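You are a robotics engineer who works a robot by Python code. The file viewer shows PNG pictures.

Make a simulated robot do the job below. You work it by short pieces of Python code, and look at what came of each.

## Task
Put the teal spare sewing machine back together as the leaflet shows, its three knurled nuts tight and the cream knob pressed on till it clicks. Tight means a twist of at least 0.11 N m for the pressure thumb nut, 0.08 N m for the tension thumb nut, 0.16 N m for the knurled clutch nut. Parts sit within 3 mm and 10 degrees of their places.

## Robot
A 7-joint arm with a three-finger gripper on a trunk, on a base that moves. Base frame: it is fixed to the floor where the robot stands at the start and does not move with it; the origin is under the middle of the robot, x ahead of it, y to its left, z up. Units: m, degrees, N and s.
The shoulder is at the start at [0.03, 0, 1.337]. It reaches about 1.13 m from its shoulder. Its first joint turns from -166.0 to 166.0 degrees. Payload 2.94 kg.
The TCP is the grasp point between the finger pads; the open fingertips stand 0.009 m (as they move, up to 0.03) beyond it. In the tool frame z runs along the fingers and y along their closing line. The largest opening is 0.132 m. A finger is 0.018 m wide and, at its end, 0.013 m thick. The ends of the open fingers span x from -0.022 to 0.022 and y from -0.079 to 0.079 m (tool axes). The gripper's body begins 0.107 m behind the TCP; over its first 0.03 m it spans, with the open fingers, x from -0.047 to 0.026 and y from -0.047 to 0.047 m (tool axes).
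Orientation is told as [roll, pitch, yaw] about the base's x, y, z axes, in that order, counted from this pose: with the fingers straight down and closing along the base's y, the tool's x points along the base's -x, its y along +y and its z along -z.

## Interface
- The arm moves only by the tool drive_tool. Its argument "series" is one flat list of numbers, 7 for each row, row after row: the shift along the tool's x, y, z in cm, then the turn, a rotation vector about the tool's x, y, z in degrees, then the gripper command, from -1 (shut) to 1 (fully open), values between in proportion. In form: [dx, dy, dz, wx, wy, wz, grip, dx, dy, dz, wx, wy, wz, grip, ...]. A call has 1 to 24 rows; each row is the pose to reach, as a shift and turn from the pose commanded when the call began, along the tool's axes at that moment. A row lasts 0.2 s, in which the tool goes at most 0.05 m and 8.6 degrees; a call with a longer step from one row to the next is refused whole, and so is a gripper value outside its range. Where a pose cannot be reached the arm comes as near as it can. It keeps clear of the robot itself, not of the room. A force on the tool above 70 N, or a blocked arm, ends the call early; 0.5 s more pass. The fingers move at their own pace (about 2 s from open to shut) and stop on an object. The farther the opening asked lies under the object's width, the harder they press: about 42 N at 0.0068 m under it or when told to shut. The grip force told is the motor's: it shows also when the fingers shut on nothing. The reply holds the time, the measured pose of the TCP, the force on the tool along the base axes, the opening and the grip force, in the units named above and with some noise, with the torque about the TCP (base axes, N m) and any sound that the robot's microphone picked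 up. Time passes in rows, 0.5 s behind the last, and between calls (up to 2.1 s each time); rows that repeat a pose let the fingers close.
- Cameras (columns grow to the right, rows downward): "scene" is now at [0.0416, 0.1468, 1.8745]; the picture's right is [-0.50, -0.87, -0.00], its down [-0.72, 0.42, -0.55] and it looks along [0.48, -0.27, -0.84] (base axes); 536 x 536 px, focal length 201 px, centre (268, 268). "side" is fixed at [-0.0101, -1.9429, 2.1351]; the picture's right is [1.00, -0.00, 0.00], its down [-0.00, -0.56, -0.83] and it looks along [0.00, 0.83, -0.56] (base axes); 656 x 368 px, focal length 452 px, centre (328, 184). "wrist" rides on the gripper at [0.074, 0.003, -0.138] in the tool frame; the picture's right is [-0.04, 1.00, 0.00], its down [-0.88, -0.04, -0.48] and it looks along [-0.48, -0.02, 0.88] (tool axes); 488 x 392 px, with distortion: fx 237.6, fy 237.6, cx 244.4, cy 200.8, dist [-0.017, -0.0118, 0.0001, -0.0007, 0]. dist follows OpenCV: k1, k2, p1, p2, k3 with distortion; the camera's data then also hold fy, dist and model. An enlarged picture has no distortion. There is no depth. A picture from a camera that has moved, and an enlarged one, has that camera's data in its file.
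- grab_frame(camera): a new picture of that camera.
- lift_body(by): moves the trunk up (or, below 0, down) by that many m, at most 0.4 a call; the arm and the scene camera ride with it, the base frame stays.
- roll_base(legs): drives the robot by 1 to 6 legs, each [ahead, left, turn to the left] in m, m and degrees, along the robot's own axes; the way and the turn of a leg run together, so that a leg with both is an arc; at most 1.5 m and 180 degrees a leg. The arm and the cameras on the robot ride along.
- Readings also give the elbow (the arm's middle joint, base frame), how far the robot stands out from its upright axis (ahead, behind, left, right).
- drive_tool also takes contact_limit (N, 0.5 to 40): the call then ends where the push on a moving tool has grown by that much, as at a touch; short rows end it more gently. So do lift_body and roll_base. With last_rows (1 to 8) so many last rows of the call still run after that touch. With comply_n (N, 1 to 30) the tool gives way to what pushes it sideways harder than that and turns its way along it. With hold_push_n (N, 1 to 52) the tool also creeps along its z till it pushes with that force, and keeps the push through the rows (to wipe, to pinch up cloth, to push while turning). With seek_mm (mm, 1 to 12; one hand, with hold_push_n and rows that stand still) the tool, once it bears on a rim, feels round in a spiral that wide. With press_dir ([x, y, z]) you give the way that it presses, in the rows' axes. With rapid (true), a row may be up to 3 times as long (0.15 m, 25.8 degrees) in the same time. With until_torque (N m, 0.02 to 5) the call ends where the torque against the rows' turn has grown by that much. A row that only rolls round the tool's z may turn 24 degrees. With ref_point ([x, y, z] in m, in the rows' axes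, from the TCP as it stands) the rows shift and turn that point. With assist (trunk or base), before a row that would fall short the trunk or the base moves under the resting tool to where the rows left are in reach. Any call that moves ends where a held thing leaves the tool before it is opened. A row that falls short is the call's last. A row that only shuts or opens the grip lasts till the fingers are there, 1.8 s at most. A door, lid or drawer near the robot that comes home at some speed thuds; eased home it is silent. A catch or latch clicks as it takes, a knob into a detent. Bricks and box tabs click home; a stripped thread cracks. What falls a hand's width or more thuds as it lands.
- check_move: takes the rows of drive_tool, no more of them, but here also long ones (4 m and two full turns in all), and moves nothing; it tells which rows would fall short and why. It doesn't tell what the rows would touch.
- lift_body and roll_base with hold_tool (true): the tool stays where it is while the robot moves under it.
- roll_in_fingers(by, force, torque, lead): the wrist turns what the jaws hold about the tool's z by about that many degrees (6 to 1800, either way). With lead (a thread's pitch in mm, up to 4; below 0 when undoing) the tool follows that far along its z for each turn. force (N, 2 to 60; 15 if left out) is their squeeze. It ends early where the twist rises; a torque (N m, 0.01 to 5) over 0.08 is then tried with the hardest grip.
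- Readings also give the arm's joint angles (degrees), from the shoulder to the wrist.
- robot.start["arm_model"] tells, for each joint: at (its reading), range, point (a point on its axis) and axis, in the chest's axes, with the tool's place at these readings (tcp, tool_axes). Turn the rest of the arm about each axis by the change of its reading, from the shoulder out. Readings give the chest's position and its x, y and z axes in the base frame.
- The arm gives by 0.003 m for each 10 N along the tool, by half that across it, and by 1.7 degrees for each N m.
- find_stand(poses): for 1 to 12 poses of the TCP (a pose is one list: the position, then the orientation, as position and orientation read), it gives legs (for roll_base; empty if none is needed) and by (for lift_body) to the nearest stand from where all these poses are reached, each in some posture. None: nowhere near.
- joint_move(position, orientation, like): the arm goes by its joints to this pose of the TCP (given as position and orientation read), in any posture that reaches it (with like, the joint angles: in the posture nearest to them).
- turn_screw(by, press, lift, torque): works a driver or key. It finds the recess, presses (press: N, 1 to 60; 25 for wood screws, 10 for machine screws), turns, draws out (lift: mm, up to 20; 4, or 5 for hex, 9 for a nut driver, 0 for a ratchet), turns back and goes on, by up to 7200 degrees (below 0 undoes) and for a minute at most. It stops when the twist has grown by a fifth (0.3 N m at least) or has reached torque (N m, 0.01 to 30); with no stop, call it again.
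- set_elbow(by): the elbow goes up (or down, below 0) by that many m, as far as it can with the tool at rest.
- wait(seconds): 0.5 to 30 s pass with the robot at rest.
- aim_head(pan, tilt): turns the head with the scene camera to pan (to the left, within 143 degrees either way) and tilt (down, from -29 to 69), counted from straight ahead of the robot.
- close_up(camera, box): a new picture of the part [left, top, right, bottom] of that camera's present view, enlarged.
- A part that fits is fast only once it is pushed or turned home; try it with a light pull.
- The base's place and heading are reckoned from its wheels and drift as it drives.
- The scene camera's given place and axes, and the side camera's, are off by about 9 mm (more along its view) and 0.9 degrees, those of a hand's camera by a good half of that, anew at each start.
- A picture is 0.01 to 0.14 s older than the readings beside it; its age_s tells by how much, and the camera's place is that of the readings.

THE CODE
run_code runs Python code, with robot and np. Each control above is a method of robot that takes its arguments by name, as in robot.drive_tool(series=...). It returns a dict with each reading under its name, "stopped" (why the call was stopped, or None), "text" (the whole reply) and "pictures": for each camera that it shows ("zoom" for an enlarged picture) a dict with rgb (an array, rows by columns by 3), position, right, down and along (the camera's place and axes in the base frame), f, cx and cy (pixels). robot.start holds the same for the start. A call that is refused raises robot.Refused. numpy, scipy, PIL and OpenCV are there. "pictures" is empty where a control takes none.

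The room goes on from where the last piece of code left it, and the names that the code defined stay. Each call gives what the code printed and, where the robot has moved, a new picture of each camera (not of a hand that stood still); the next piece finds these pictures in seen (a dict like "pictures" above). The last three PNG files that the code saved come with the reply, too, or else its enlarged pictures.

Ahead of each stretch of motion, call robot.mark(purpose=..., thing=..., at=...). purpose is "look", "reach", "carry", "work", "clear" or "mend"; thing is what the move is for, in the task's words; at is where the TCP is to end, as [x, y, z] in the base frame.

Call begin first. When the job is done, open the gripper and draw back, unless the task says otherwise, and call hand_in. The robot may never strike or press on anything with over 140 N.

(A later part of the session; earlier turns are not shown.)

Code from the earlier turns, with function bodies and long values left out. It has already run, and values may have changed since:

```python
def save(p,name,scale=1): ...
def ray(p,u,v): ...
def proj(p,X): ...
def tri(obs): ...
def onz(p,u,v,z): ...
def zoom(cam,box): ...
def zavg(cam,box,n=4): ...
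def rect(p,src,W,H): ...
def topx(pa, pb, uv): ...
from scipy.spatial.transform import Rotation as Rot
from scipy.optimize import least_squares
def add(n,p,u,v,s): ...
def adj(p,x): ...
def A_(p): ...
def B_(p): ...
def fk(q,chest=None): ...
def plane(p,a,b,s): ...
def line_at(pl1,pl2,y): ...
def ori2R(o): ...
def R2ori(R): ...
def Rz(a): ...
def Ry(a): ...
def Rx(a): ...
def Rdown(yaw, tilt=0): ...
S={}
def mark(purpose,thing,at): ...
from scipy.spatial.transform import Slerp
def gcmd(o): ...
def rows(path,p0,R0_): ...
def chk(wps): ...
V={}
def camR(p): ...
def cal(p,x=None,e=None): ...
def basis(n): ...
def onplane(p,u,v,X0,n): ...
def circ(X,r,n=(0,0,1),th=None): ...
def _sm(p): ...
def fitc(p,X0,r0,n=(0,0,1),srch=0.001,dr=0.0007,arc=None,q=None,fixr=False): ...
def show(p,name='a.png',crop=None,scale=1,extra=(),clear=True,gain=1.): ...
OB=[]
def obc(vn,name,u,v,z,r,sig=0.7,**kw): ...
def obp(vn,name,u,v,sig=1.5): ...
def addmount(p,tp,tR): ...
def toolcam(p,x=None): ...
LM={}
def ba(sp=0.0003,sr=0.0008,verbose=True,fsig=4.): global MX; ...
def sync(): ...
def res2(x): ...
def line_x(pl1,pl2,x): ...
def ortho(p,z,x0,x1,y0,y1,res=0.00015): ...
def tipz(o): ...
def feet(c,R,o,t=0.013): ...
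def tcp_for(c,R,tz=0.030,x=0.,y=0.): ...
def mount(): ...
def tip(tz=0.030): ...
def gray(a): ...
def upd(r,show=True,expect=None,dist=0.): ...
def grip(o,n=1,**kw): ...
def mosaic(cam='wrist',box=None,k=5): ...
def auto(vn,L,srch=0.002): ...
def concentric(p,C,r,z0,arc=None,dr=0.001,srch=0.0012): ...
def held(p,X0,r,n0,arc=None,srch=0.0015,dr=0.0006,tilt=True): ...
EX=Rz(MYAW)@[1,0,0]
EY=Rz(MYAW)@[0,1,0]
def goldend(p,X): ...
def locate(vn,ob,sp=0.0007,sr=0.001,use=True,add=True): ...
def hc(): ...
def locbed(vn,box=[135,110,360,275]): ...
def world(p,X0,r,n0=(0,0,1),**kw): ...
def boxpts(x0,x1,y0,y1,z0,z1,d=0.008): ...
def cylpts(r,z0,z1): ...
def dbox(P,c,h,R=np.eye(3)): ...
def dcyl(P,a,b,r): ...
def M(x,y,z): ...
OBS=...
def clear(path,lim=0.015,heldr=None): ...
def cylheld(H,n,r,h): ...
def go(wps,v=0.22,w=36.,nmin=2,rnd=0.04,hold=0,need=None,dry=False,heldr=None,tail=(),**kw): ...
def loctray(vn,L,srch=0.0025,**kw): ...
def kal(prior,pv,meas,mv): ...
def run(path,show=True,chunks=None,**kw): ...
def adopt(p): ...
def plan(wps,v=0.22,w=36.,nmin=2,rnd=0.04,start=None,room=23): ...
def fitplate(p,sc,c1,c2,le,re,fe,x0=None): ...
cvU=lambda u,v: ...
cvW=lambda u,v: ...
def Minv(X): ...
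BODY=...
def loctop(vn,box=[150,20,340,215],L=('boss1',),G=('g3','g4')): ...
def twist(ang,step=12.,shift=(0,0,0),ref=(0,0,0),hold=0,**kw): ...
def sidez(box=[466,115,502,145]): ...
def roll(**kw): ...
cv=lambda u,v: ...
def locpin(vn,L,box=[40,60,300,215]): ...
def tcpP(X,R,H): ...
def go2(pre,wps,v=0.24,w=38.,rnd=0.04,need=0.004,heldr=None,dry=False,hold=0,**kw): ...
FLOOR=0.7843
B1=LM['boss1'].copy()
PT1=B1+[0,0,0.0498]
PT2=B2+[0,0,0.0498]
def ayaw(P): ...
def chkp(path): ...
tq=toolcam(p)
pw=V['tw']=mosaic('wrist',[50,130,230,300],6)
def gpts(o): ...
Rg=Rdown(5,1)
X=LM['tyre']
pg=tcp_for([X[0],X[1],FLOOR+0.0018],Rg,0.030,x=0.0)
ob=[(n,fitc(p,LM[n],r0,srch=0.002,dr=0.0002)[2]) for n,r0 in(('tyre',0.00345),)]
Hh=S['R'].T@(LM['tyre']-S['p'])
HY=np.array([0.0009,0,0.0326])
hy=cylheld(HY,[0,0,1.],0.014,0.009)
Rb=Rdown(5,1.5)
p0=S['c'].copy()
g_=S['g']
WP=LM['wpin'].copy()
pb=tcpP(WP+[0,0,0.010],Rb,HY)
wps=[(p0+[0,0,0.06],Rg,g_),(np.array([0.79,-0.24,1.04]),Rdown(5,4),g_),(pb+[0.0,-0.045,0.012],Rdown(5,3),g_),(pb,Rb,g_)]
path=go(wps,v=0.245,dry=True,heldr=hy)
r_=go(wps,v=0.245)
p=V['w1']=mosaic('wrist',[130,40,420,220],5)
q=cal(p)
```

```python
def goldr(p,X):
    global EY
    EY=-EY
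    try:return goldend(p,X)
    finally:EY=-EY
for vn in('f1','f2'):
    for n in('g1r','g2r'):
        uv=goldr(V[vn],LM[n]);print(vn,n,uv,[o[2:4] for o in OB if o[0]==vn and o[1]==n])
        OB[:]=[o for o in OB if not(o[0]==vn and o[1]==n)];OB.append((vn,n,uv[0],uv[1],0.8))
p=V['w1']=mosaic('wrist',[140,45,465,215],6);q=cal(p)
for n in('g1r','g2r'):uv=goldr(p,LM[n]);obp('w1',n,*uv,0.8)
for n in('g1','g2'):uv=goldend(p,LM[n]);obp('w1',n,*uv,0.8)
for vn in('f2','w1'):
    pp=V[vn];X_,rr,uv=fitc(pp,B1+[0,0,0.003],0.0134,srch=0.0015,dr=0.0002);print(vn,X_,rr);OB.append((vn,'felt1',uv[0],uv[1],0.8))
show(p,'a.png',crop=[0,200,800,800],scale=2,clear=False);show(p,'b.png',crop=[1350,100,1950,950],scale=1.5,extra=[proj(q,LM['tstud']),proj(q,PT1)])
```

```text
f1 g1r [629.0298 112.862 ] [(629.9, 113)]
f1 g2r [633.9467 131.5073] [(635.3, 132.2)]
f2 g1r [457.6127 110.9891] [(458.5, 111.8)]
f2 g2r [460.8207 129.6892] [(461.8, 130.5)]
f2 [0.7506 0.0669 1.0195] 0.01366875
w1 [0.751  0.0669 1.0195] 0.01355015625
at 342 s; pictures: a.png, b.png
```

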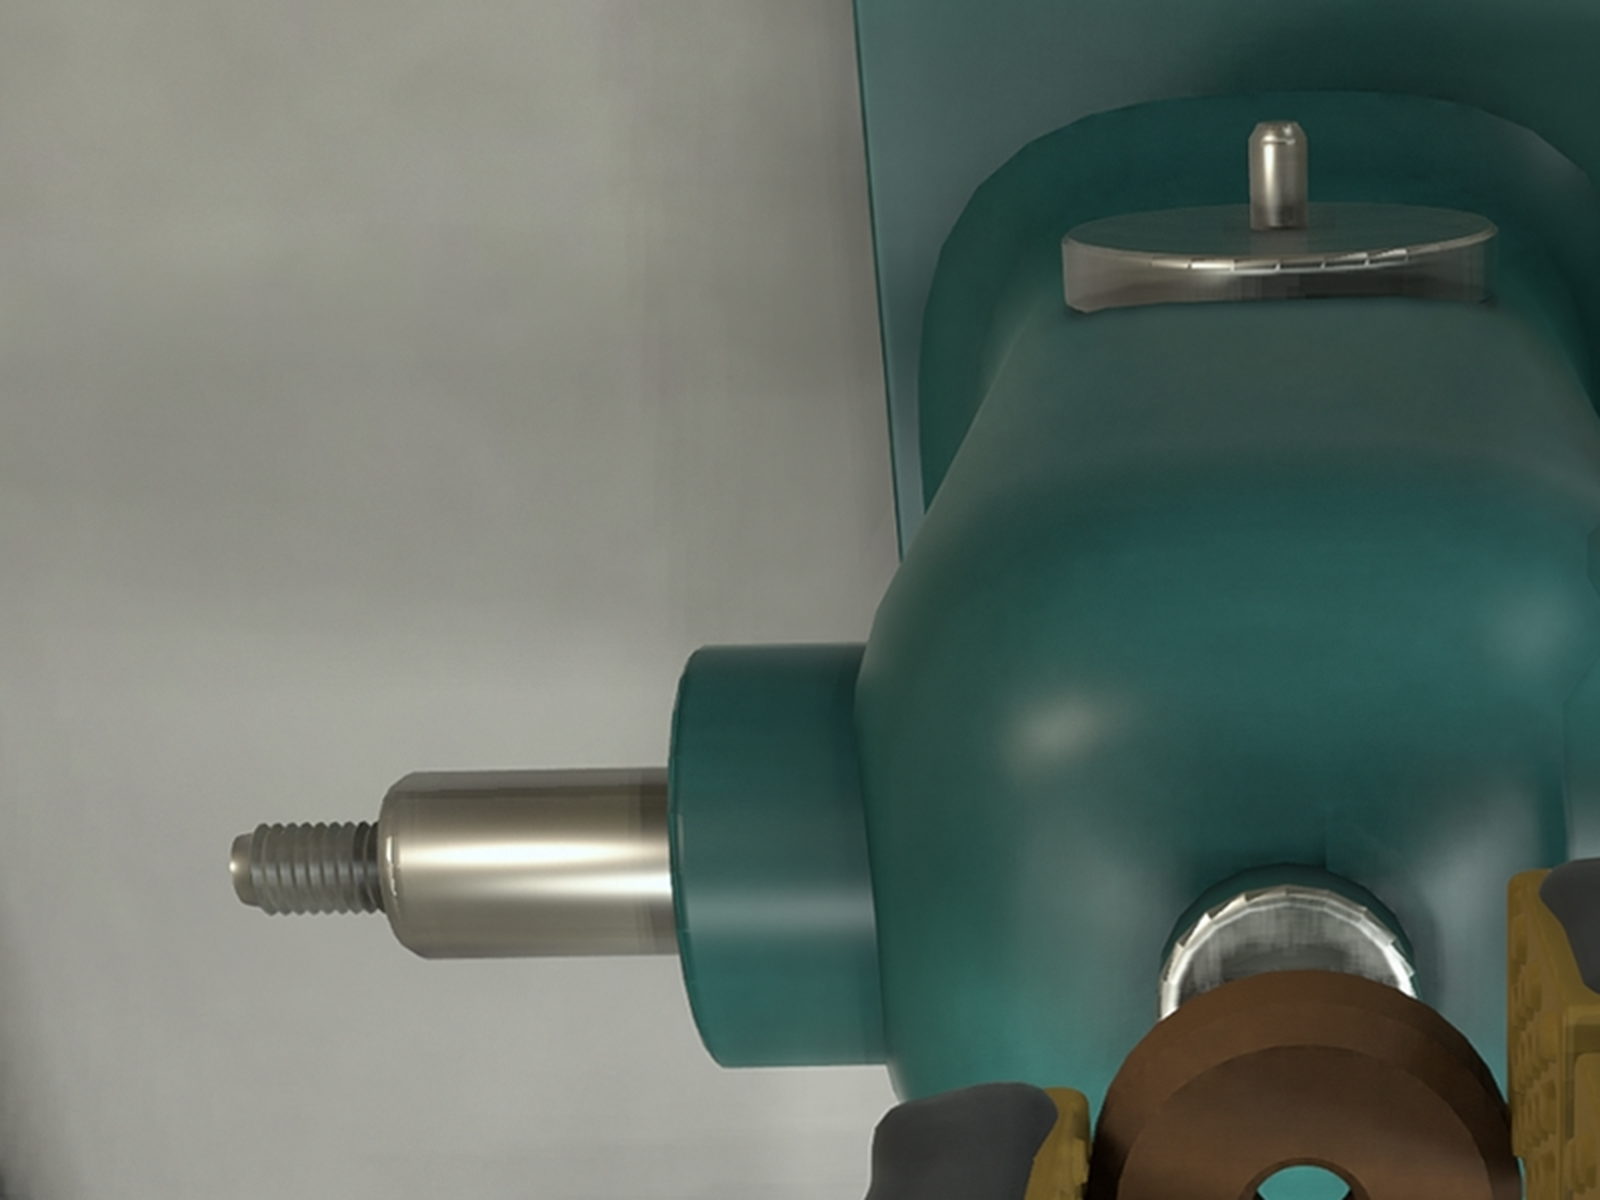

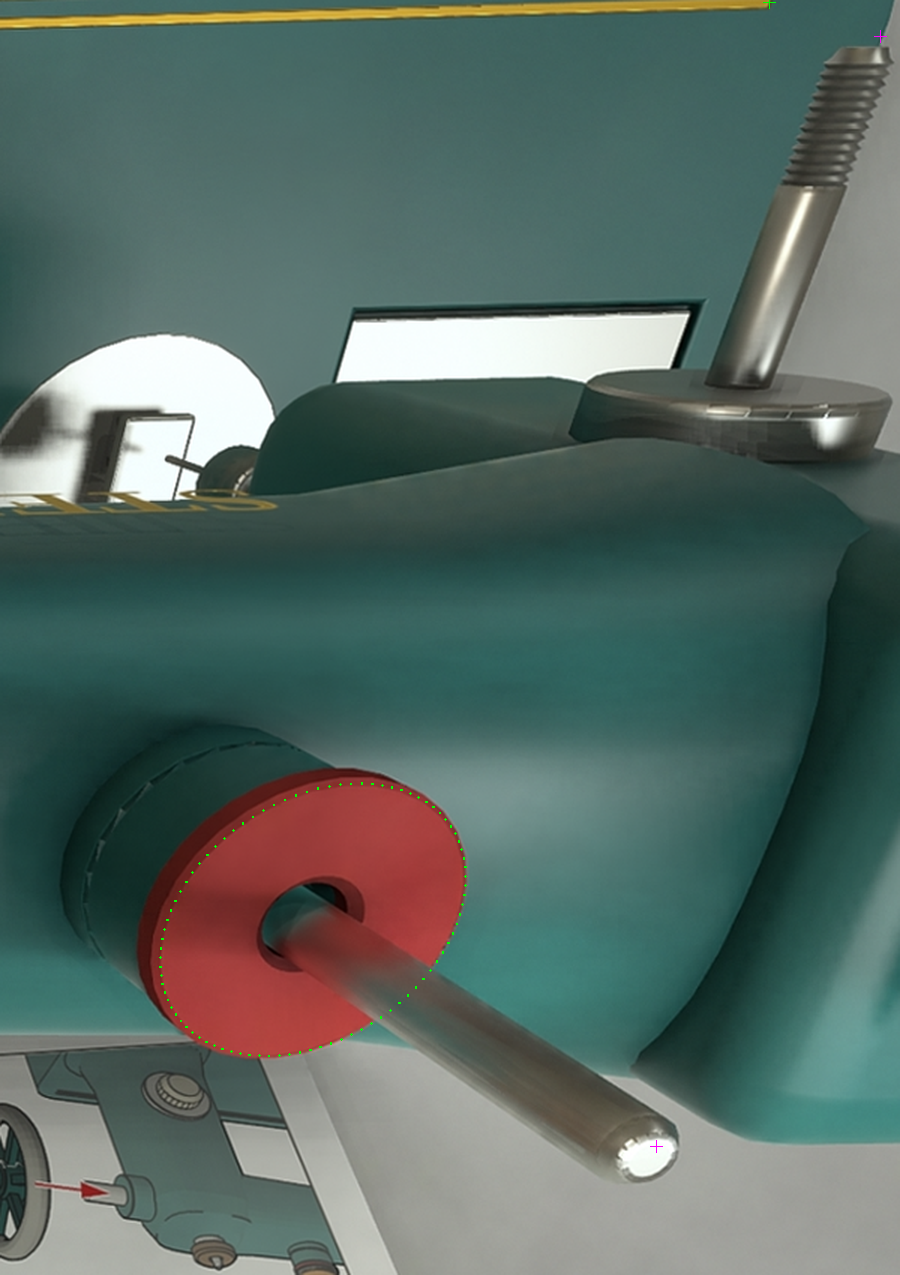

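```python
obp('w1','kshaft',638.3,261.8,1.0);obp('w1','tstud',1925.2,131.2,1.0)
OB[:]=[o for o in OB if not(o[1]=='felt1')]
pp=V['f2'];X_,rr,uv=fitc(pp,PT1,0.0018,srch=0.0012,dr=0.0002);print(uv,X_);OB.append(('f2','pt1',uv[0],uv[1],1.0));obp('w1','pt1',1350+646/1.5-0.2,100+1157/1.5-0.2,1.0);obp('s2','pt1',1009.5,529.8,1.0);obp('s2','wpin',215.8,356.8,1.0)
s=ba(sp=0.0007,sr=0.0012,verbose=False);p=V['w1'];print(p['e'][:3]*1000,np.degrees(p['e'][3:]))
for n in('boss1','pt1','wpin','tstud','kshaft','g1r','g1'):print(n,LM[n].round(4),Minv(LM[n]).round(2))
adopt(p);WP=LM['wpin'].copy()
q=cal(p);print('base',concentric(p,WP,0.0098,1.009,arc=(185,355)))
d_=(S['p']+S['R']@HY-WP)*1000;print('tyre-pin',d_)
show(V['f2'],'a.png',crop=[1250,700,1450,900],scale=3)
```

```text
[1340.7022  816.2091] [0.7504 0.0667 1.0663]
mount mm [-1.65  2.15 -3.83] +- [0.19 0.34 0.49] deg [-0.232 -0.49  -0.237] +- [0.046 0.038 0.04 ] cost 110.0 n 564
tips {'A': (0.1323, np.float64(0.0081)), 'B': (0.05, np.float64(0.0298)), 'C': (0.0418, np.float64(0.0297))}
[-0.6291  0.7114  0.1688] [ 0.0013 -0.0114  0.0422]
boss1 [0.7505 0.0663 1.0166] [   0.1 -138.1 1016.6]
pt1 [0.7504 0.0666 1.0668] [  -0.  -137.9 1066.8]
wpin [ 0.759  -0.0609  1.0279] [  -0.2 -265.7 1027.9]
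tstud [0.6759 0.1372 0.9504] [-69.5 -62.3 950.4]
kshaft [ 0.7099 -0.0642  0.886 ] [ -49.4 -265.5  886. ]
g1r [ 0.6862 -0.103   0.8207] [ -75.7 -302.6  820.7]
g1 [0.6635 0.2207 0.8202] [-76.2  21.9 820.2]
base (array([ 0.759 , -0.0607,  1.0086]), np.float64(18.74))
tyre-pin [0.6066 1.2524 9.4749]
at 342 s; pictures: a.png
```

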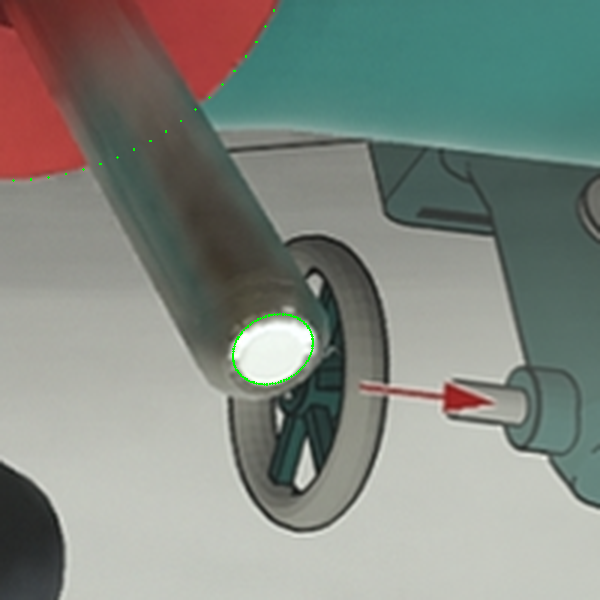

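```python
R_=Rdown(5,1.0)
wps=[(tcpP(WP+[0,0,0.003],R_,HY),R_),(tcpP(np.r_[WP[:2],1.005],R_,HY),R_)]
r_=go(wps,v=0.02,rnd=0.002,contact_limit=4)
print('tyre bottom',(S['p']+S['R']@HY-WP)*1000,S['p']+S['R']@HY)
p=V['w2']=mosaic('wrist',[150,130,310,230],6);show(p,'a.png')
```

```text
t 343.4 p [0.7604, -0.0599, 1.0532] o [0.0, -1.0, 4.6] F [1.3, -1.4, 0.0] T [-0.05, -0.04, -0.02] open 0.0274 gf 15.4 stop stopped in row 7: the force on the tool changed by as much as was asked; the commanded pose now lies on the row's line, as far along as the tool got ["stopped in row 7: the force on the tool changed by as much as was asked; the commanded pose now lies on the row's line, as far along as the tool got"]
   meas err mm [ 0.9 -0.  16.1] q [-28.4   8.5  13.4 104.6  -0.5  52.1  23.9] elbow [0.4357, -0.2338, 1.5383]
tyre bottom [ 0.9826 -0.0069 -6.8217] [ 0.76   -0.061   1.0211]
at 343 s; pictures: scene, wrist, side, a.png
```

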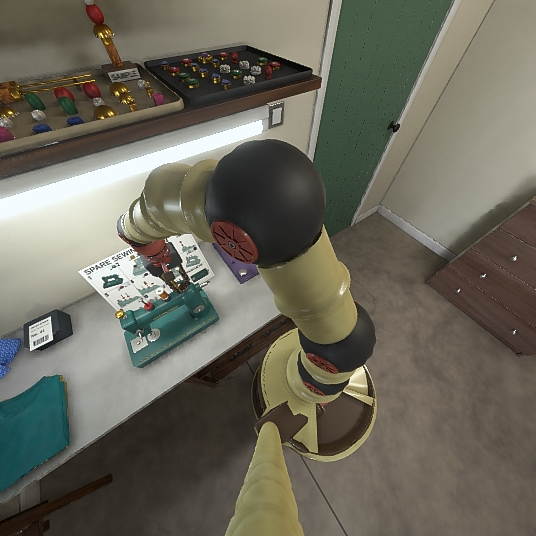

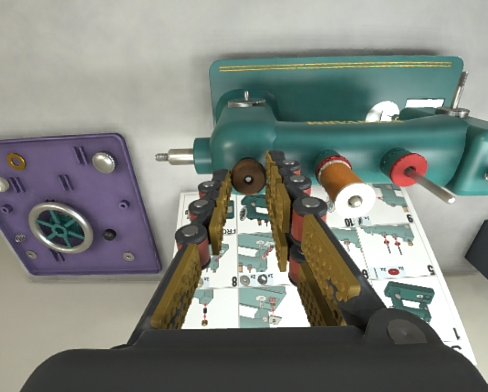

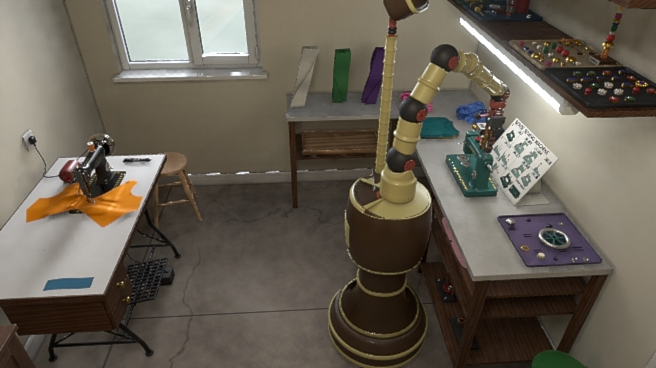

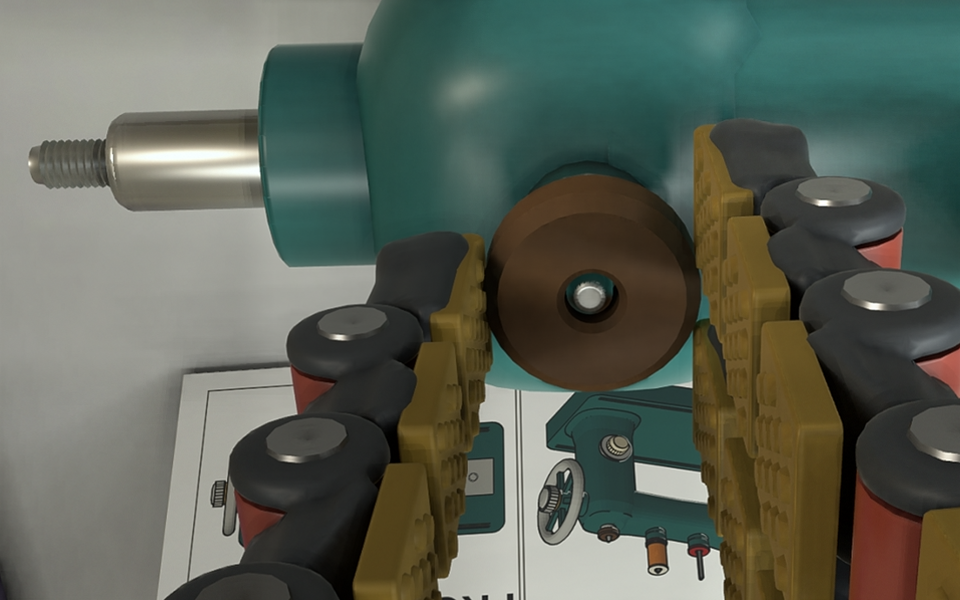

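```python
c_=S['c']+[0.0005,-0.0006,0];R_=S['R']
r_=go([(c_-[0,0,0.001],R_),(c_-[0,0,0.016],R_)],v=0.015,rnd=0.001,contact_limit=6)
print('tyre bottom',(S['p']+S['R']@HY-WP)*1000,S['p']+S['R']@HY)
p=V['w3']=mosaic('wrist',[150,130,310,230],6);show(p,'a.png')
```

```text
t 345.4 p [0.7596, -0.0613, 1.0448] o [0.2, -1.1, 4.6] F [-0.6, 0.3, 1.4] T [0.0, 0.04, -0.02] open 0.0274 gf 15.7 stop stopped in row 8: the force on the tool changed by as much as was asked; the commanded pose now lies on the row's line, as far along as the tool got ["stopped in row 8: the force on the tool changed by as much as was asked; the commanded pose now lies on the row's line, as far along as the tool got"]
   meas err mm [-0.6  1.   6.4] q [-28.3   9.2  14.  104.5  -0.4  51.1  23.8] elbow [0.4371, -0.2315, 1.5354]
tyre bottom [  0.9107   0.4164 -16.4384] [ 0.7599 -0.0605  1.0115]
at 345 s; pictures: scene, wrist, side, a.png
```

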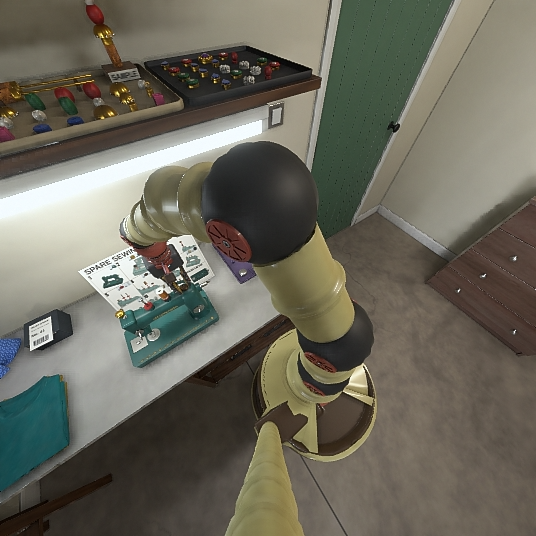

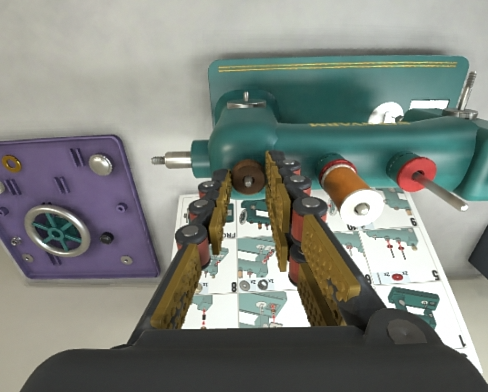

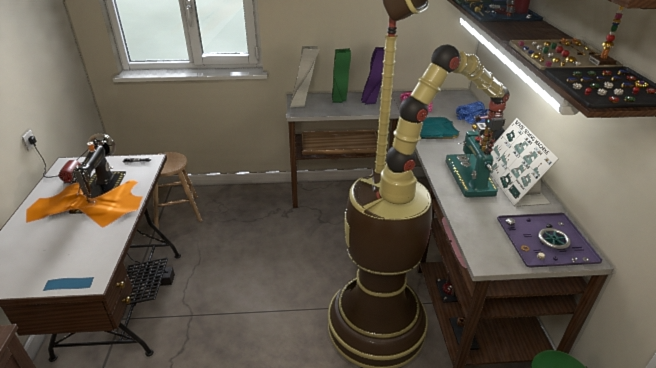

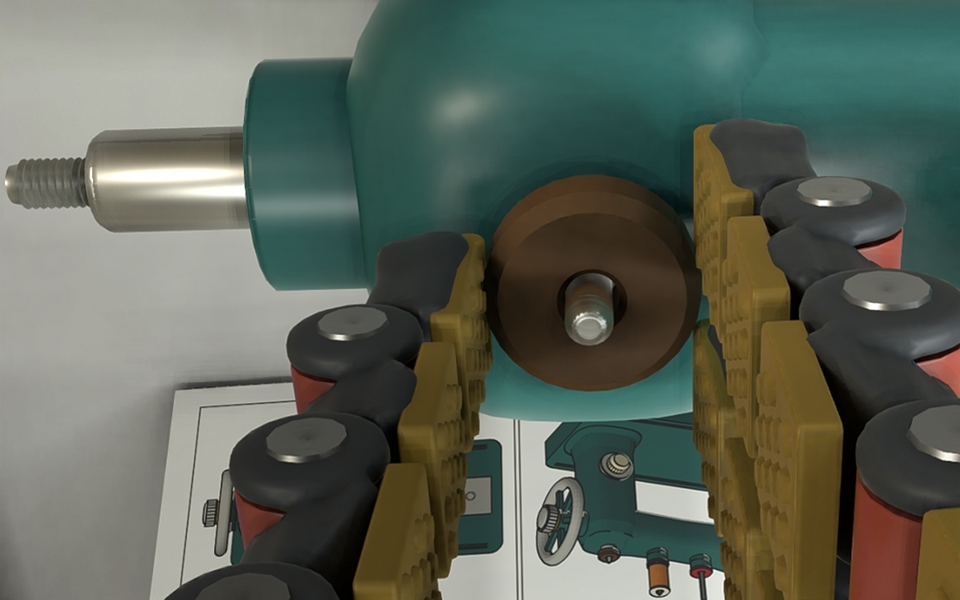

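```python
mark('clear','brown tyre',S['p']+[0,0,0.04])
r_=grip(0.036,1)
p=V['w4']=mosaic('wrist',[150,130,310,230],6);show(p,'c.png')
print(concentric(V['b2s'],WP,0.0095,1.011,srch=0.002))
TS=LM['tstud']
for vn,pts in dict(f1=[(1400+635/2,433/2),(1400+610/2,683/2)],f2=[(1400+480/2,437/2),(1400+423/2,682/2)]).items():
    q=cal(V[vn])
    for u,v in pts: print(vn,Minv(onz(q,u,v,TS[2]))-Minv(TS))
def ringov(q,C,zs,rs): return [proj(q,circ(np.r_[C[:2],z],r_,th=np.linspace(0,6.28,50))) for z,r_ in zip(zs,rs)]
C=LM['tspring']
q=cal(V['r1f']);show(V['r1f'],'a.png',crop=[150,80,480,380],scale=3,extra=ringov(q,C,[0.785,0.794],[0.0085,0.0062]))
q=cal(V['sb']);u,v=proj(q,C);show(V['sb'],'b.png',crop=[u-80,v-80,u+80,v+50],scale=6,extra=ringov(q,C,[0.785,0.794],[0.0085,0.0062]))
```

```text
t 346.4 p [0.7604, -0.0602, 1.0429] o [0.1, -1.0, 4.6] F [-0.3, 0.2, -0.5] T [0.03, 0.02, -0.01] open 0.0364 gf 0.0 stop None ['mean force: [-0.77, 0.1, 1.46]']
(array([ 0.759 , -0.061 ,  1.0094]), np.float64(19.36))
f1 [13.2  0.1  0. ]
f1 [33.8  0.4  0. ]
f2 [13.2  0.2  0. ]
f2 [33.5  0.4  0. ]
at 346 s; pictures: scene, wrist, side, c.png, a.png, b.png
```

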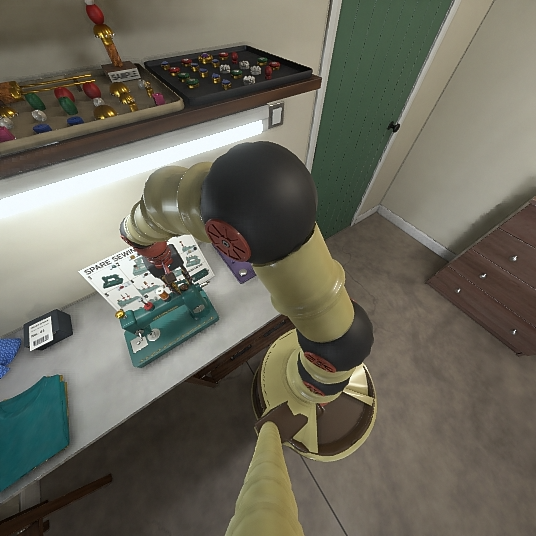

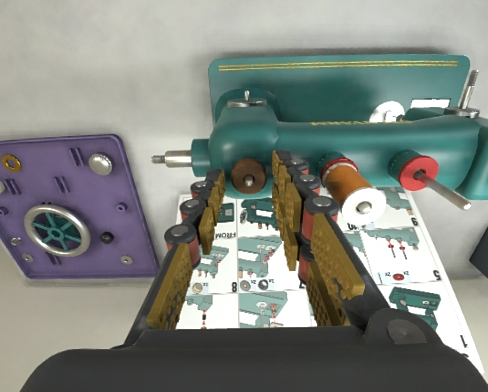

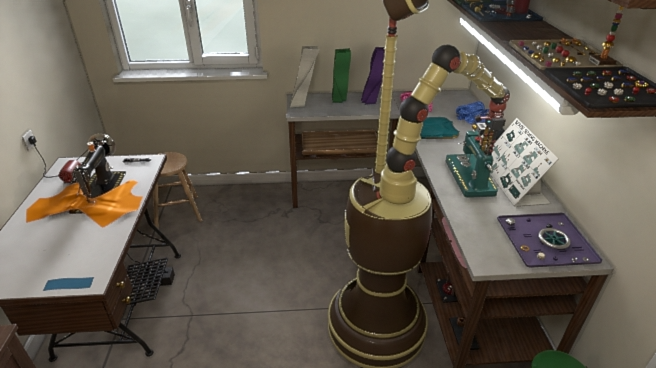

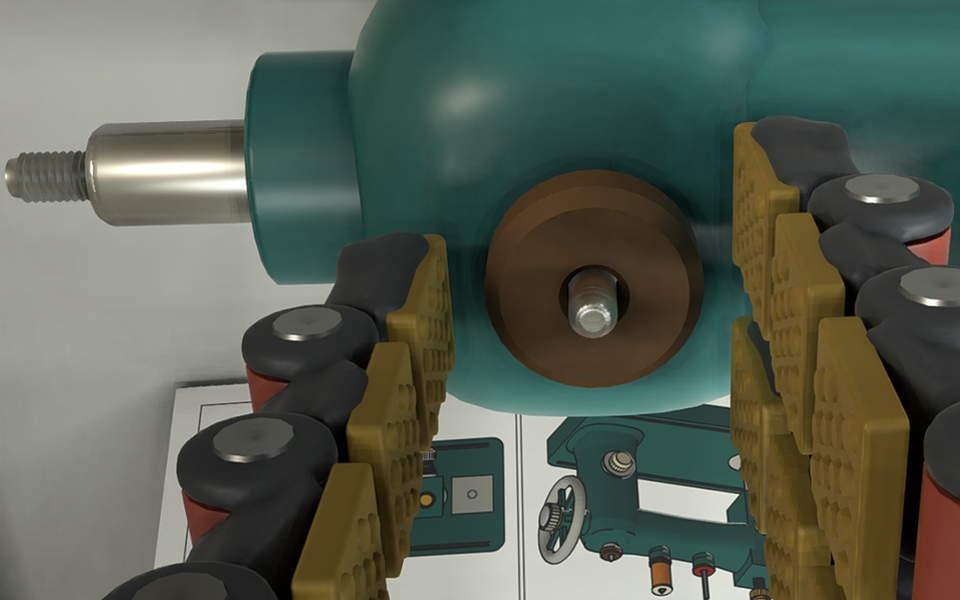

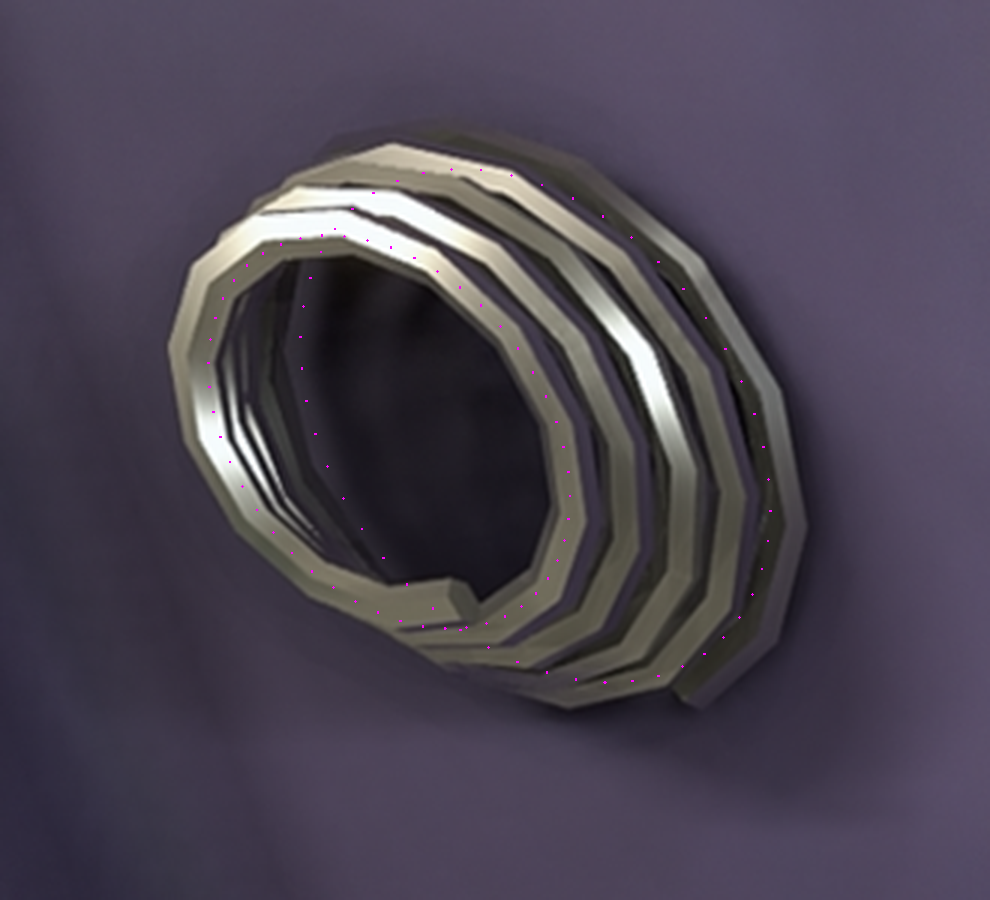

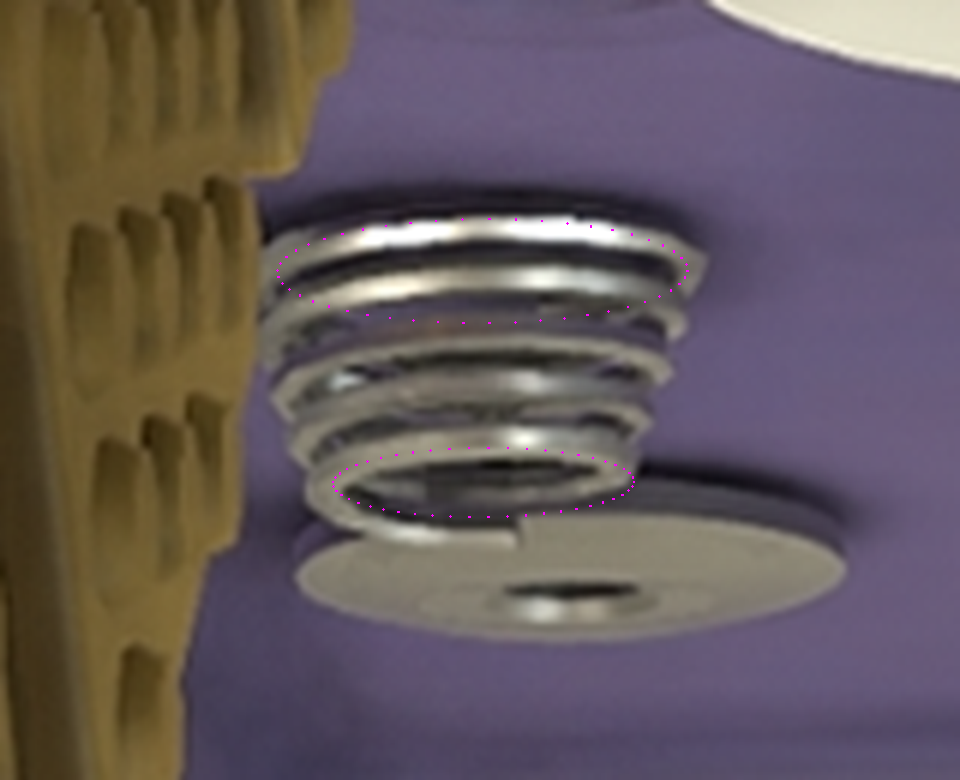

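```python
OBS['mtyre']=lambda P:dcyl(P,np.r_[WP[:2],1.009],np.r_[WP[:2],1.020],0.014)
MY=float(np.degrees(np.arctan2(EX[1],EX[0])));print(MY,EX,EY)
def pose(p,R): return [float(v) for v in np.r_[p,R2ori(R)]]
def Rh(yaw,roll=0): return Rdown(yaw,90)@Rz(roll)
TS=LM['tstud'];KS=LM['kshaft'];SH=np.array([0.766,-0.151,0.972])
PS=dict(
 discB=pose(tcp_for(np.r_[LM['discB'][:2],FLOOR],Rdown(4),.03),Rdown(4)),
 discA=pose(tcp_for(np.r_[LM['discA'][:2],FLOOR],Rdown(-15),.03),Rdown(-15)),
 ts0=pose(TS-EX*0.07,Rh(MY)),ts1=pose(TS+EX*0.004,Rh(MY)),
 ks0=pose(KS-EX*0.06,Rh(MY)),ks1=pose(KS-EX*0.015,Rh(MY)),
 knob=pose(tcp_for(np.r_[LM['knob'][:2],FLOOR],Rdown(4),.03),Rdown(4)),
 sh0=pose(SH-EY*0.08,Rh(MY+90)),sh1=pose(SH+EY*0.02,Rh(MY+90)),
 wheel=pose(tcp_for(np.r_[LM['wheel'][:2],FLOOR],Rdown(4),.03),Rdown(4)))
for grp in(['ts0','ts1'],['discB','discA','ts0','ts1'],['ks0','ks1'],['ks0','ks1','knob'],['ks0','ks1','knob','ts0','ts1'],['sh0','sh1','wheel'],['ks0','ks1','knob','sh0','sh1','wheel'],list(PS)):
    r_=robot.find_stand(poses=[PS[k] for k in grp]);print(grp,r_['text'][:300])
```

```text
3.9200000000000004 [0.9977 0.0684 0.    ] [-0.0684  0.9977  0.    ]
code131:9: UserWarning: Gimbal lock detected. Setting third angle to zero since it is not possible to uniquely determine all angles.
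  ts0=pose(TS-EX*0.07,Rh(MY)),ts1=pose(TS+EX*0.004,Rh(MY)),
code131:10: UserWarning: Gimbal lock detected. Setting third angle to zero since it is not possible to uniquely determine all angles.
  ks0=pose(KS-EX*0.06,Rh(MY)),ks1=pose(KS-EX*0.015,Rh(MY)),
code131:12: UserWarning: Gimbal lock detected. Setting third angle to zero since it is not possible to uniquely determine all angles.
  sh0=pose(SH-EY*0.08,Rh(MY+90)),sh1=pose(SH+EY*0.02,Rh(MY+90)),
['ts0', 'ts1'] legs: [[-0.075, 0.0, 0.0]]
by: 0.0
['discB', 'discA', 'ts0', 'ts1'] legs: [[0.0, -0.075, 0.0], [0.0, 0.0, 15.0]]
by: 0.0
['ks0', 'ks1'] legs: []
by: 0.0
['ks0', 'ks1', 'knob'] legs: []
by: 0.0
['ks0', 'ks1', 'knob', 'ts0', 'ts1'] legs: [[0.0, 0.0, 15.0]]
by: 0.0
['sh0', 'sh1', 'wheel'] legs: []
by: 0.0
['ks0', 'ks1', 'knob', 'sh0', 'sh1', 'wheel'] legs: []
by: 0.0
['discB', 'discA', 'ts0', 'ts1', 'ks0', 'ks1', 'knob', 'sh0', 'sh1', 'wheel'] legs: [[0.0, -0.075, 0.0], [0.0, 0.0, 15.0]]
by: 0.0
at 346 s; pictures: scene, wrist, side
```

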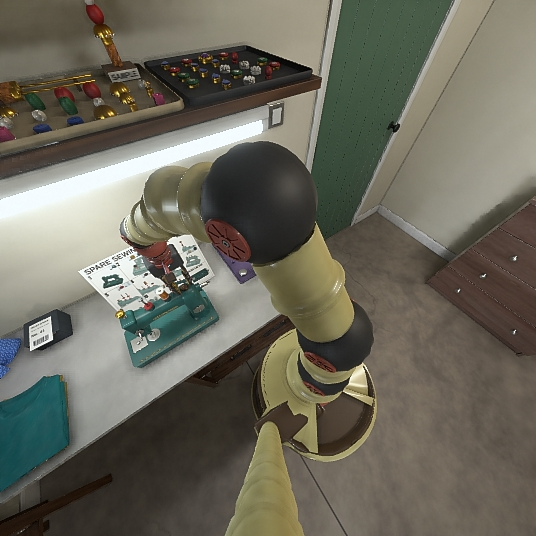

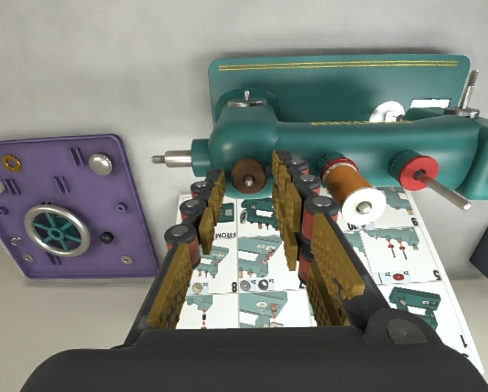

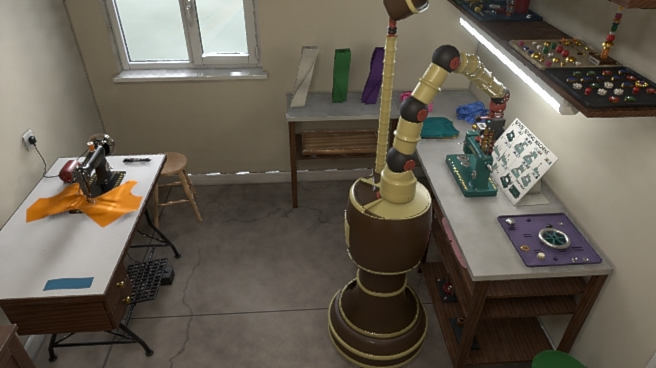

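```python
import warnings;warnings.filterwarnings('ignore')
AM=robot.start['arm_model']
def fk(q,pts=False):
    Rm=np.eye(3);t=np.zeros(3);J=[]
    for k in range(7):
        ax=np.array(AM['axis'][k]);ax/=np.linalg.norm(ax);pt_=np.array(AM['point'][k]);J.append(Rm@pt_+t)
        Rk=Rot.from_rotvec(ax*np.radians(q[k]-AM['at'][k])).as_matrix();t=t+Rm@(pt_-Rk@pt_);Rm=Rm@Rk
    P=Rm@np.array(AM['tcp'])+t;Rr=Rm@np.array(AM['tool_axes']).T
    return (P,Rr,np.array(J)) if pts else (P,Rr)
def chest(): return np.array(S['r']['chest position']),np.array(S['r']['chest axes']).T
def ikq(p,R,q0,ch=None,q3=None):
    cp,cR=ch or chest();lo,hi=np.array(AM['range']).T
    def f(q):
        P,Rr=fk(q);return np.r_[(cp+cR@P-p)*1000,Rot.from_matrix(cR@Rr@R.T).as_rotvec()*300,0.01*(q-q0)[1:4], 0 if q3 is None else q[2]-q3]
    s=least_squares(f,np.clip(q0,lo+1e-3,hi-1e-3),bounds=(lo,hi));return s.x,np.abs(s.fun[:6]).max()
cp,cR=chest();P,Rr=fk(S['q']);print(cp+cR@P-S['p'])
def follow(poses,q0=None,ch=None,n=8):
    q=np.array(S['q'] if q0 is None else q0,float);cp,cR=ch or chest();P,Rr=fk(q);prev=(cp+cR@P,cR@Rr)
    for wp in poses:
        sl=Slerp([0,1],Rot.from_matrix([prev[1],wp[1]]));e=0
        for u in np.linspace(0,1,n+1)[1:]: q,e1=ikq(prev[0]*(1-u)+np.array(wp[0])*u,sl(u).as_matrix(),q,ch);e=max(e,e1)
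        prev=(np.array(wp[0]),wp[1]);print(np.round(wp[0],3),q.round(0),round(e,1))
    return q
def fut(b):
    x,y,h=S['r']['robot x, y, heading'];D=Rz(b[2]-h);cp,cR=chest()
    return (np.array([b[0],b[1],0])+D@(cp-[x,y,0]),D@cR),(lambda p,R:(np.array([x,y,0])+D.T@(np.array(p)-[b[0],b[1],0]),D.T@R))
ch,tr=fut((0.265,-0.383,25))
seq=[(tcp_for(np.r_[LM['discB'][:2],FLOOR],Rdown(4),.03),Rdown(4)),(np.array([0.95,-0.33,0.92]),Rdown(4,5)),(np.array([0.62,-0.15,0.97]),Rdown(4,45)),(np.array([0.60,0.08,0.95]),Rh(MY)),(TS-EX*0.06,Rh(MY)),(TS+EX*0.004,Rh(MY))]
q=follow(seq,ch=ch)
chk([tr(*w) for w in seq])
```

```text
[-0.0019  0.0016  0.0019]
[ 1.076 -0.322  0.814] [22. 62.  7. 55.  0. 57. -1.] 0.0
[ 0.95 -0.33  0.92] [22. 32. 14. 87.  1. 42. -1.] 0.0
[ 0.62 -0.15  0.97] [ -30.   -6.   25.  144. -113.   36.  159.] 0.0
[0.6  0.08 0.95] [-59.  26.  46.  99. -99.  88. 171.] 0.0
[0.616 0.133 0.95 ] [ -58.   30.   44.   91. -100.   87.  166.] 0.0
[0.68  0.138 0.95 ] [ -51.   31.   43.   89. -107.   85.  165.] 0.0
every row is in reach
at 346 s; pictures: scene, wrist, side
```

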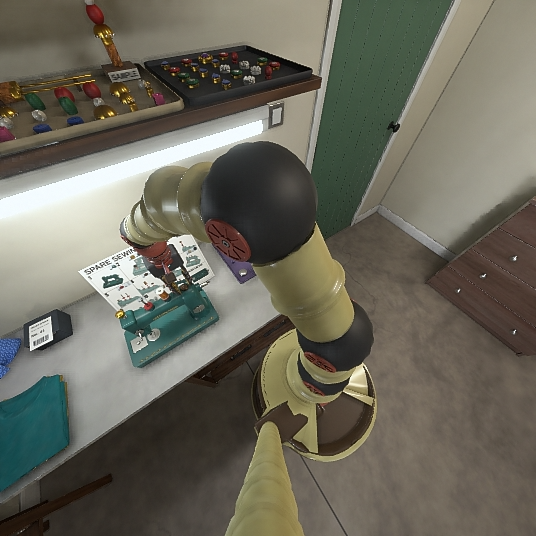

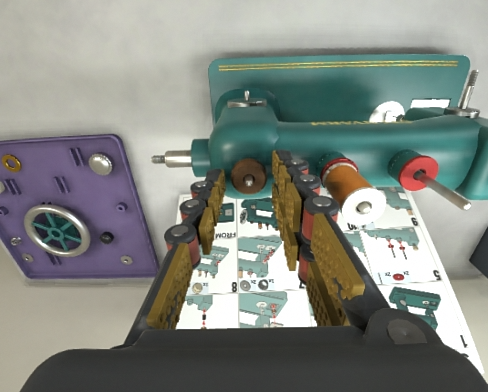

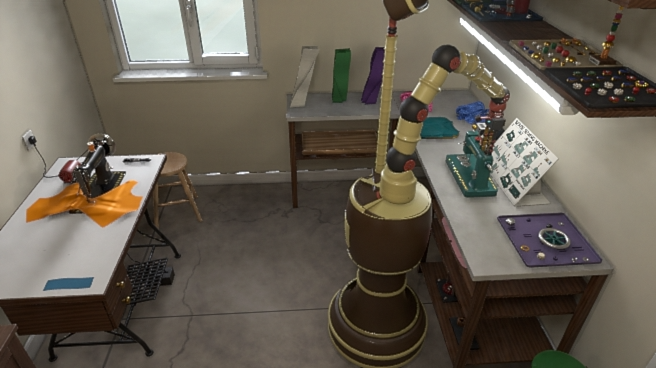

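```python
def tv(n,yaw,z=FLOOR): return (tcp_for(np.r_[LM[n][:2],z],Rdown(yaw),.03),Rdown(yaw))
def up(w,h=0.1,dx=0): return (w[0]+[dx,0,h],w[1])
RT=Rh(MY,-75)
for b in[(0.265,-0.383,25),(0.265,-0.42,25)]:
    ch,tr=fut(b);print('stand',b)
    A=[up(tv('discA',-10),0.1,-0.1),tv('discA',-10),up(tv('discA',-10),0.1,-0.1),(np.array([0.62,-0.05,0.98]),Rot.from_matrix([Rdown(4),RT]).mean([1,2]).as_matrix()),(TS-EX*0.08,RT),(TS+EX*0.004,RT)]
    Bq=[up(tv('knob',4),0.1),tv('knob',4),up(tv('knob',4),0.1),(np.array([0.66,-0.2,0.92]),Rot.from_matrix([Rdown(4),RT]).mean([1,2]).as_matrix()),(KS-EX*0.07,RT),(KS-EX*0.015,RT)]
    RS=Rh(MY+90,90)
    Cq=[up(tv('washer',4),0.1),tv('washer',4),up(tv('washer',4),0.12),(SH-EY*0.1,RS),(SH+EY*0.02,RS)]
    for L in(A,Bq,Cq):
        follow(L,ch=ch,q0=[20,40,15,85,0,40,0]);chk([tr(*w) for w in L])
```

```text
stand (0.265, -0.383, 25)
[ 0.984 -0.557  0.914] [40. 44.  9. 72.  0. 55. -6.] 0.0
[ 1.084 -0.557  0.814] [39. 68.  3. 47.  0. 62. -4.] 0.0
[ 0.984 -0.557  0.914] [40. 44.  9. 73.  0. 55. -6.] 0.0
[ 0.62 -0.05  0.98] [-52.  16.  26. 126. -90.  68. 106.] 0.0
[0.596 0.132 0.95 ] [-60.  39.  26. 103. -98.  88.  95.] 0.0
[0.68  0.138 0.95 ] [ -51.   41.   26.  101. -108.   86.   93.] 0.0
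every row is in reach
[ 0.898 -0.543  0.914] [ 41.  32.  13.  89.   0.  46. -21.] 0.0
[ 0.898 -0.543  0.814] [ 41.  40.  16.  87.   0.  37. -21.] 0.0
[ 0.898 -0.543  0.914] [ 41.  32.  13.  89.   0.  46. -21.] 0.0
[ 0.66 -0.2   0.92] [ -34.   18.   36.  136. -116.   72.  129.] 0.0
[ 0.64  -0.069  0.886] [ -49.   40.   40.  117. -110.   96.  121.] 0.0
[ 0.695 -0.065  0.886] [ -39.   40.   39.  115. -119.   97.  117.] 0.0
every row is in reach
[ 0.85  -0.49   0.914] [ 38.  25.  16.  98.   0.  41. -17.] 0.0
[ 0.85  -0.49   0.814] [ 37.  34.  19.  97.   1.  31. -17.] 0.0
[ 0.85  -0.49   0.934] [ 38.  24.  15.  98.   0.  43. -17.] 0.0
[ 0.773 -0.251  0.972] [ 42.  40.  24.  99.  70.  96. -74.] 0.0
[ 0.765 -0.131  0.972] [ 29.  38.  25. 103.  83.  92. -77.] 0.0
every row is in reach
stand (0.265, -0.42, 25)
[ 0.984 -0.557  0.914] [38. 43.  9. 74.  0. 54. -3.] 0.0
[ 1.084 -0.557  0.814] [36. 66.  4. 50.  0. 60. -1.] 0.0
[ 0.984 -0.557  0.914] [38. 43.  9. 74.  0. 54. -3.] 0.0
[ 0.62 -0.05  0.98] [-53.  18.  25. 121. -87.  68. 102.] 0.0
[0.596 0.132 0.95 ] [-61.  42.  25.  98. -98.  88.  91.] 0.0
[0.68  0.138 0.95 ] [ -52.   44.   24.   96. -106.   85.   89.] 0.0
every row is in reach
[ 0.898 -0.543  0.914] [ 38.  31.  14.  90.   0.  45. -17.] 0.0
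[ 0.898 -0.543  0.814] [ 38.  39.  17.  89.   0.  36. -17.] 0.0
[ 0.898 -0.543  0.914] [ 38.  31.  14.  90.   0.  45. -17.] 0.0
[ 0.66 -0.2   0.92] [ -38.   19.   34.  133. -110.   70.  125.] 0.0
[ 0.64  -0.069  0.886] [ -50.   41.   38.  114. -108.   94.  117.] 0.0
[ 0.695 -0.065  0.886] [ -42.   41.   37.  112. -117.   94.  114.] 0.0
every row is in reach
[ 0.85  -0.49   0.914] [ 34.  25.  16.  99.   0.  40. -13.] 0.0
[ 0.85  -0.49   0.814] [ 34.  33.  19.  98.   1.  30. -13.] 0.0
[ 0.85  -0.49   0.934] [ 34.  23.  15.  99.   0.  42. -13.] 0.0
[ 0.773 -0.251  0.972] [ 38.  40.  25. 100.  74.  95. -75.] 0.0
[ 0.765 -0.131  0.972] [ 24.  38.  26. 103.  87.  91. -77.] 0.0
every row is in reach
at 346 s; pictures: scene, wrist, side
```

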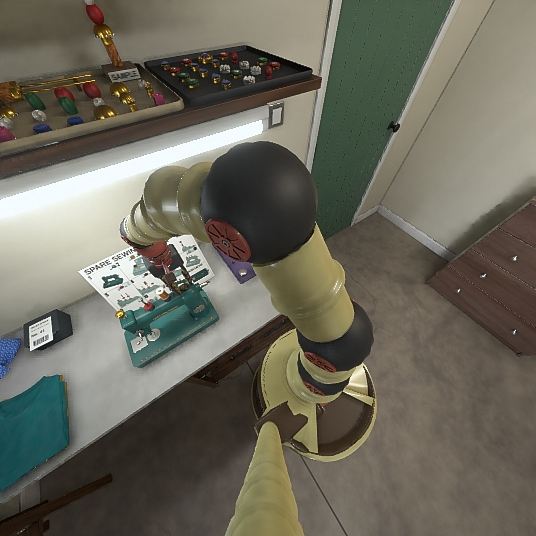

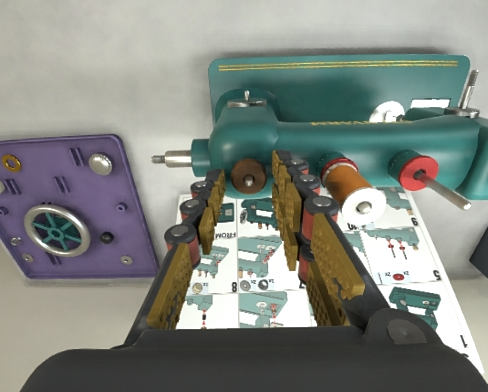

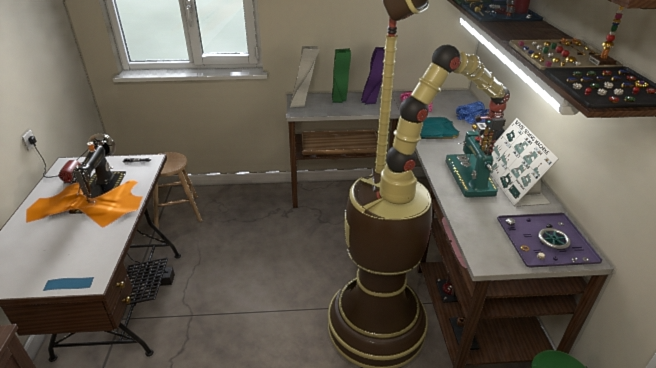

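```python
Rg=Rdown(4,0);p0=S['c'].copy()
X=LM['discB'];pg=tcp_for([X[0],X[1],FLOOR],Rg,0.030,x=0.0)
wps=[(p0+[0,0,0.035],Rdown(4.6,1),0.036),(np.array([0.80,-0.20,1.05]),Rdown(4,4),0.036),(pg+[-0.05,0.0,0.09],Rdown(4,2),0.036),(pg+[0,0,0.014],Rg,0.036)]
mark('reach','first tension disc',pg)
path=go(wps,v=0.245,dry=True,rnd=0.025);assert chkp(path);assert clear(path,lim=0.04)>0.003
r_=go(wps,v=0.245,rnd=0.025)
p=V['dBa']=mosaic('wrist',[140,30,370,230],5);q=cal(p)
ob=[(n,fitc(p,LM[n],r0,srch=0.003,dr=0.0002)[2]) for n,r0 in(('discB',0.01295),)];locate('dBa',ob,add=False)
show(p,'a.png',extra=[proj(cal(p),circ(LM['tnut'],0.009))])
```

```text
clearance {'arm': (0.0146, 0), 'pillar': (0.0092, 0), 'mtyre': (0.0041, 0)} rows 18
every row is in reach
clearance {'arm': (0.0146, 0), 'pillar': (0.0092, 0), 'sboss': (0.0295, 0), 'boss2': (0.0246, 0), 'wpin': (0.0151, 0), 'lamp': (0.0346, 2), 'wall': (0.0339, 17), 'bench': (0.0163, 17), 'mpin2': (0.0252, 0), 'felt2': (0.0223, 0), 'mspool': (0.0152, 0), 'tnut': (0.0381, 13), 'mtyre': (0.0041, 0)} rows 18
t 350.8 p [1.0785, -0.3218, 0.8262] o [0.1, -0.1, 4.2] F [-0.2, 0.2, -0.9] T [0.0, 0.02, 0.01] open 0.0364 gf 0.1 stop None []
   meas err mm [ 1.5  0.6 -1.7] q [ 1.  56.4  9.8 58.3  0.2 55.1 -5.5] elbow [0.7076, -0.3169, 1.2959]
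loc dBa [ 0.19 -0.7   0.06] [-0. -0.  0.] {'discB': 0.1}
at 351 s; pictures: scene, wrist, side, a.png
```

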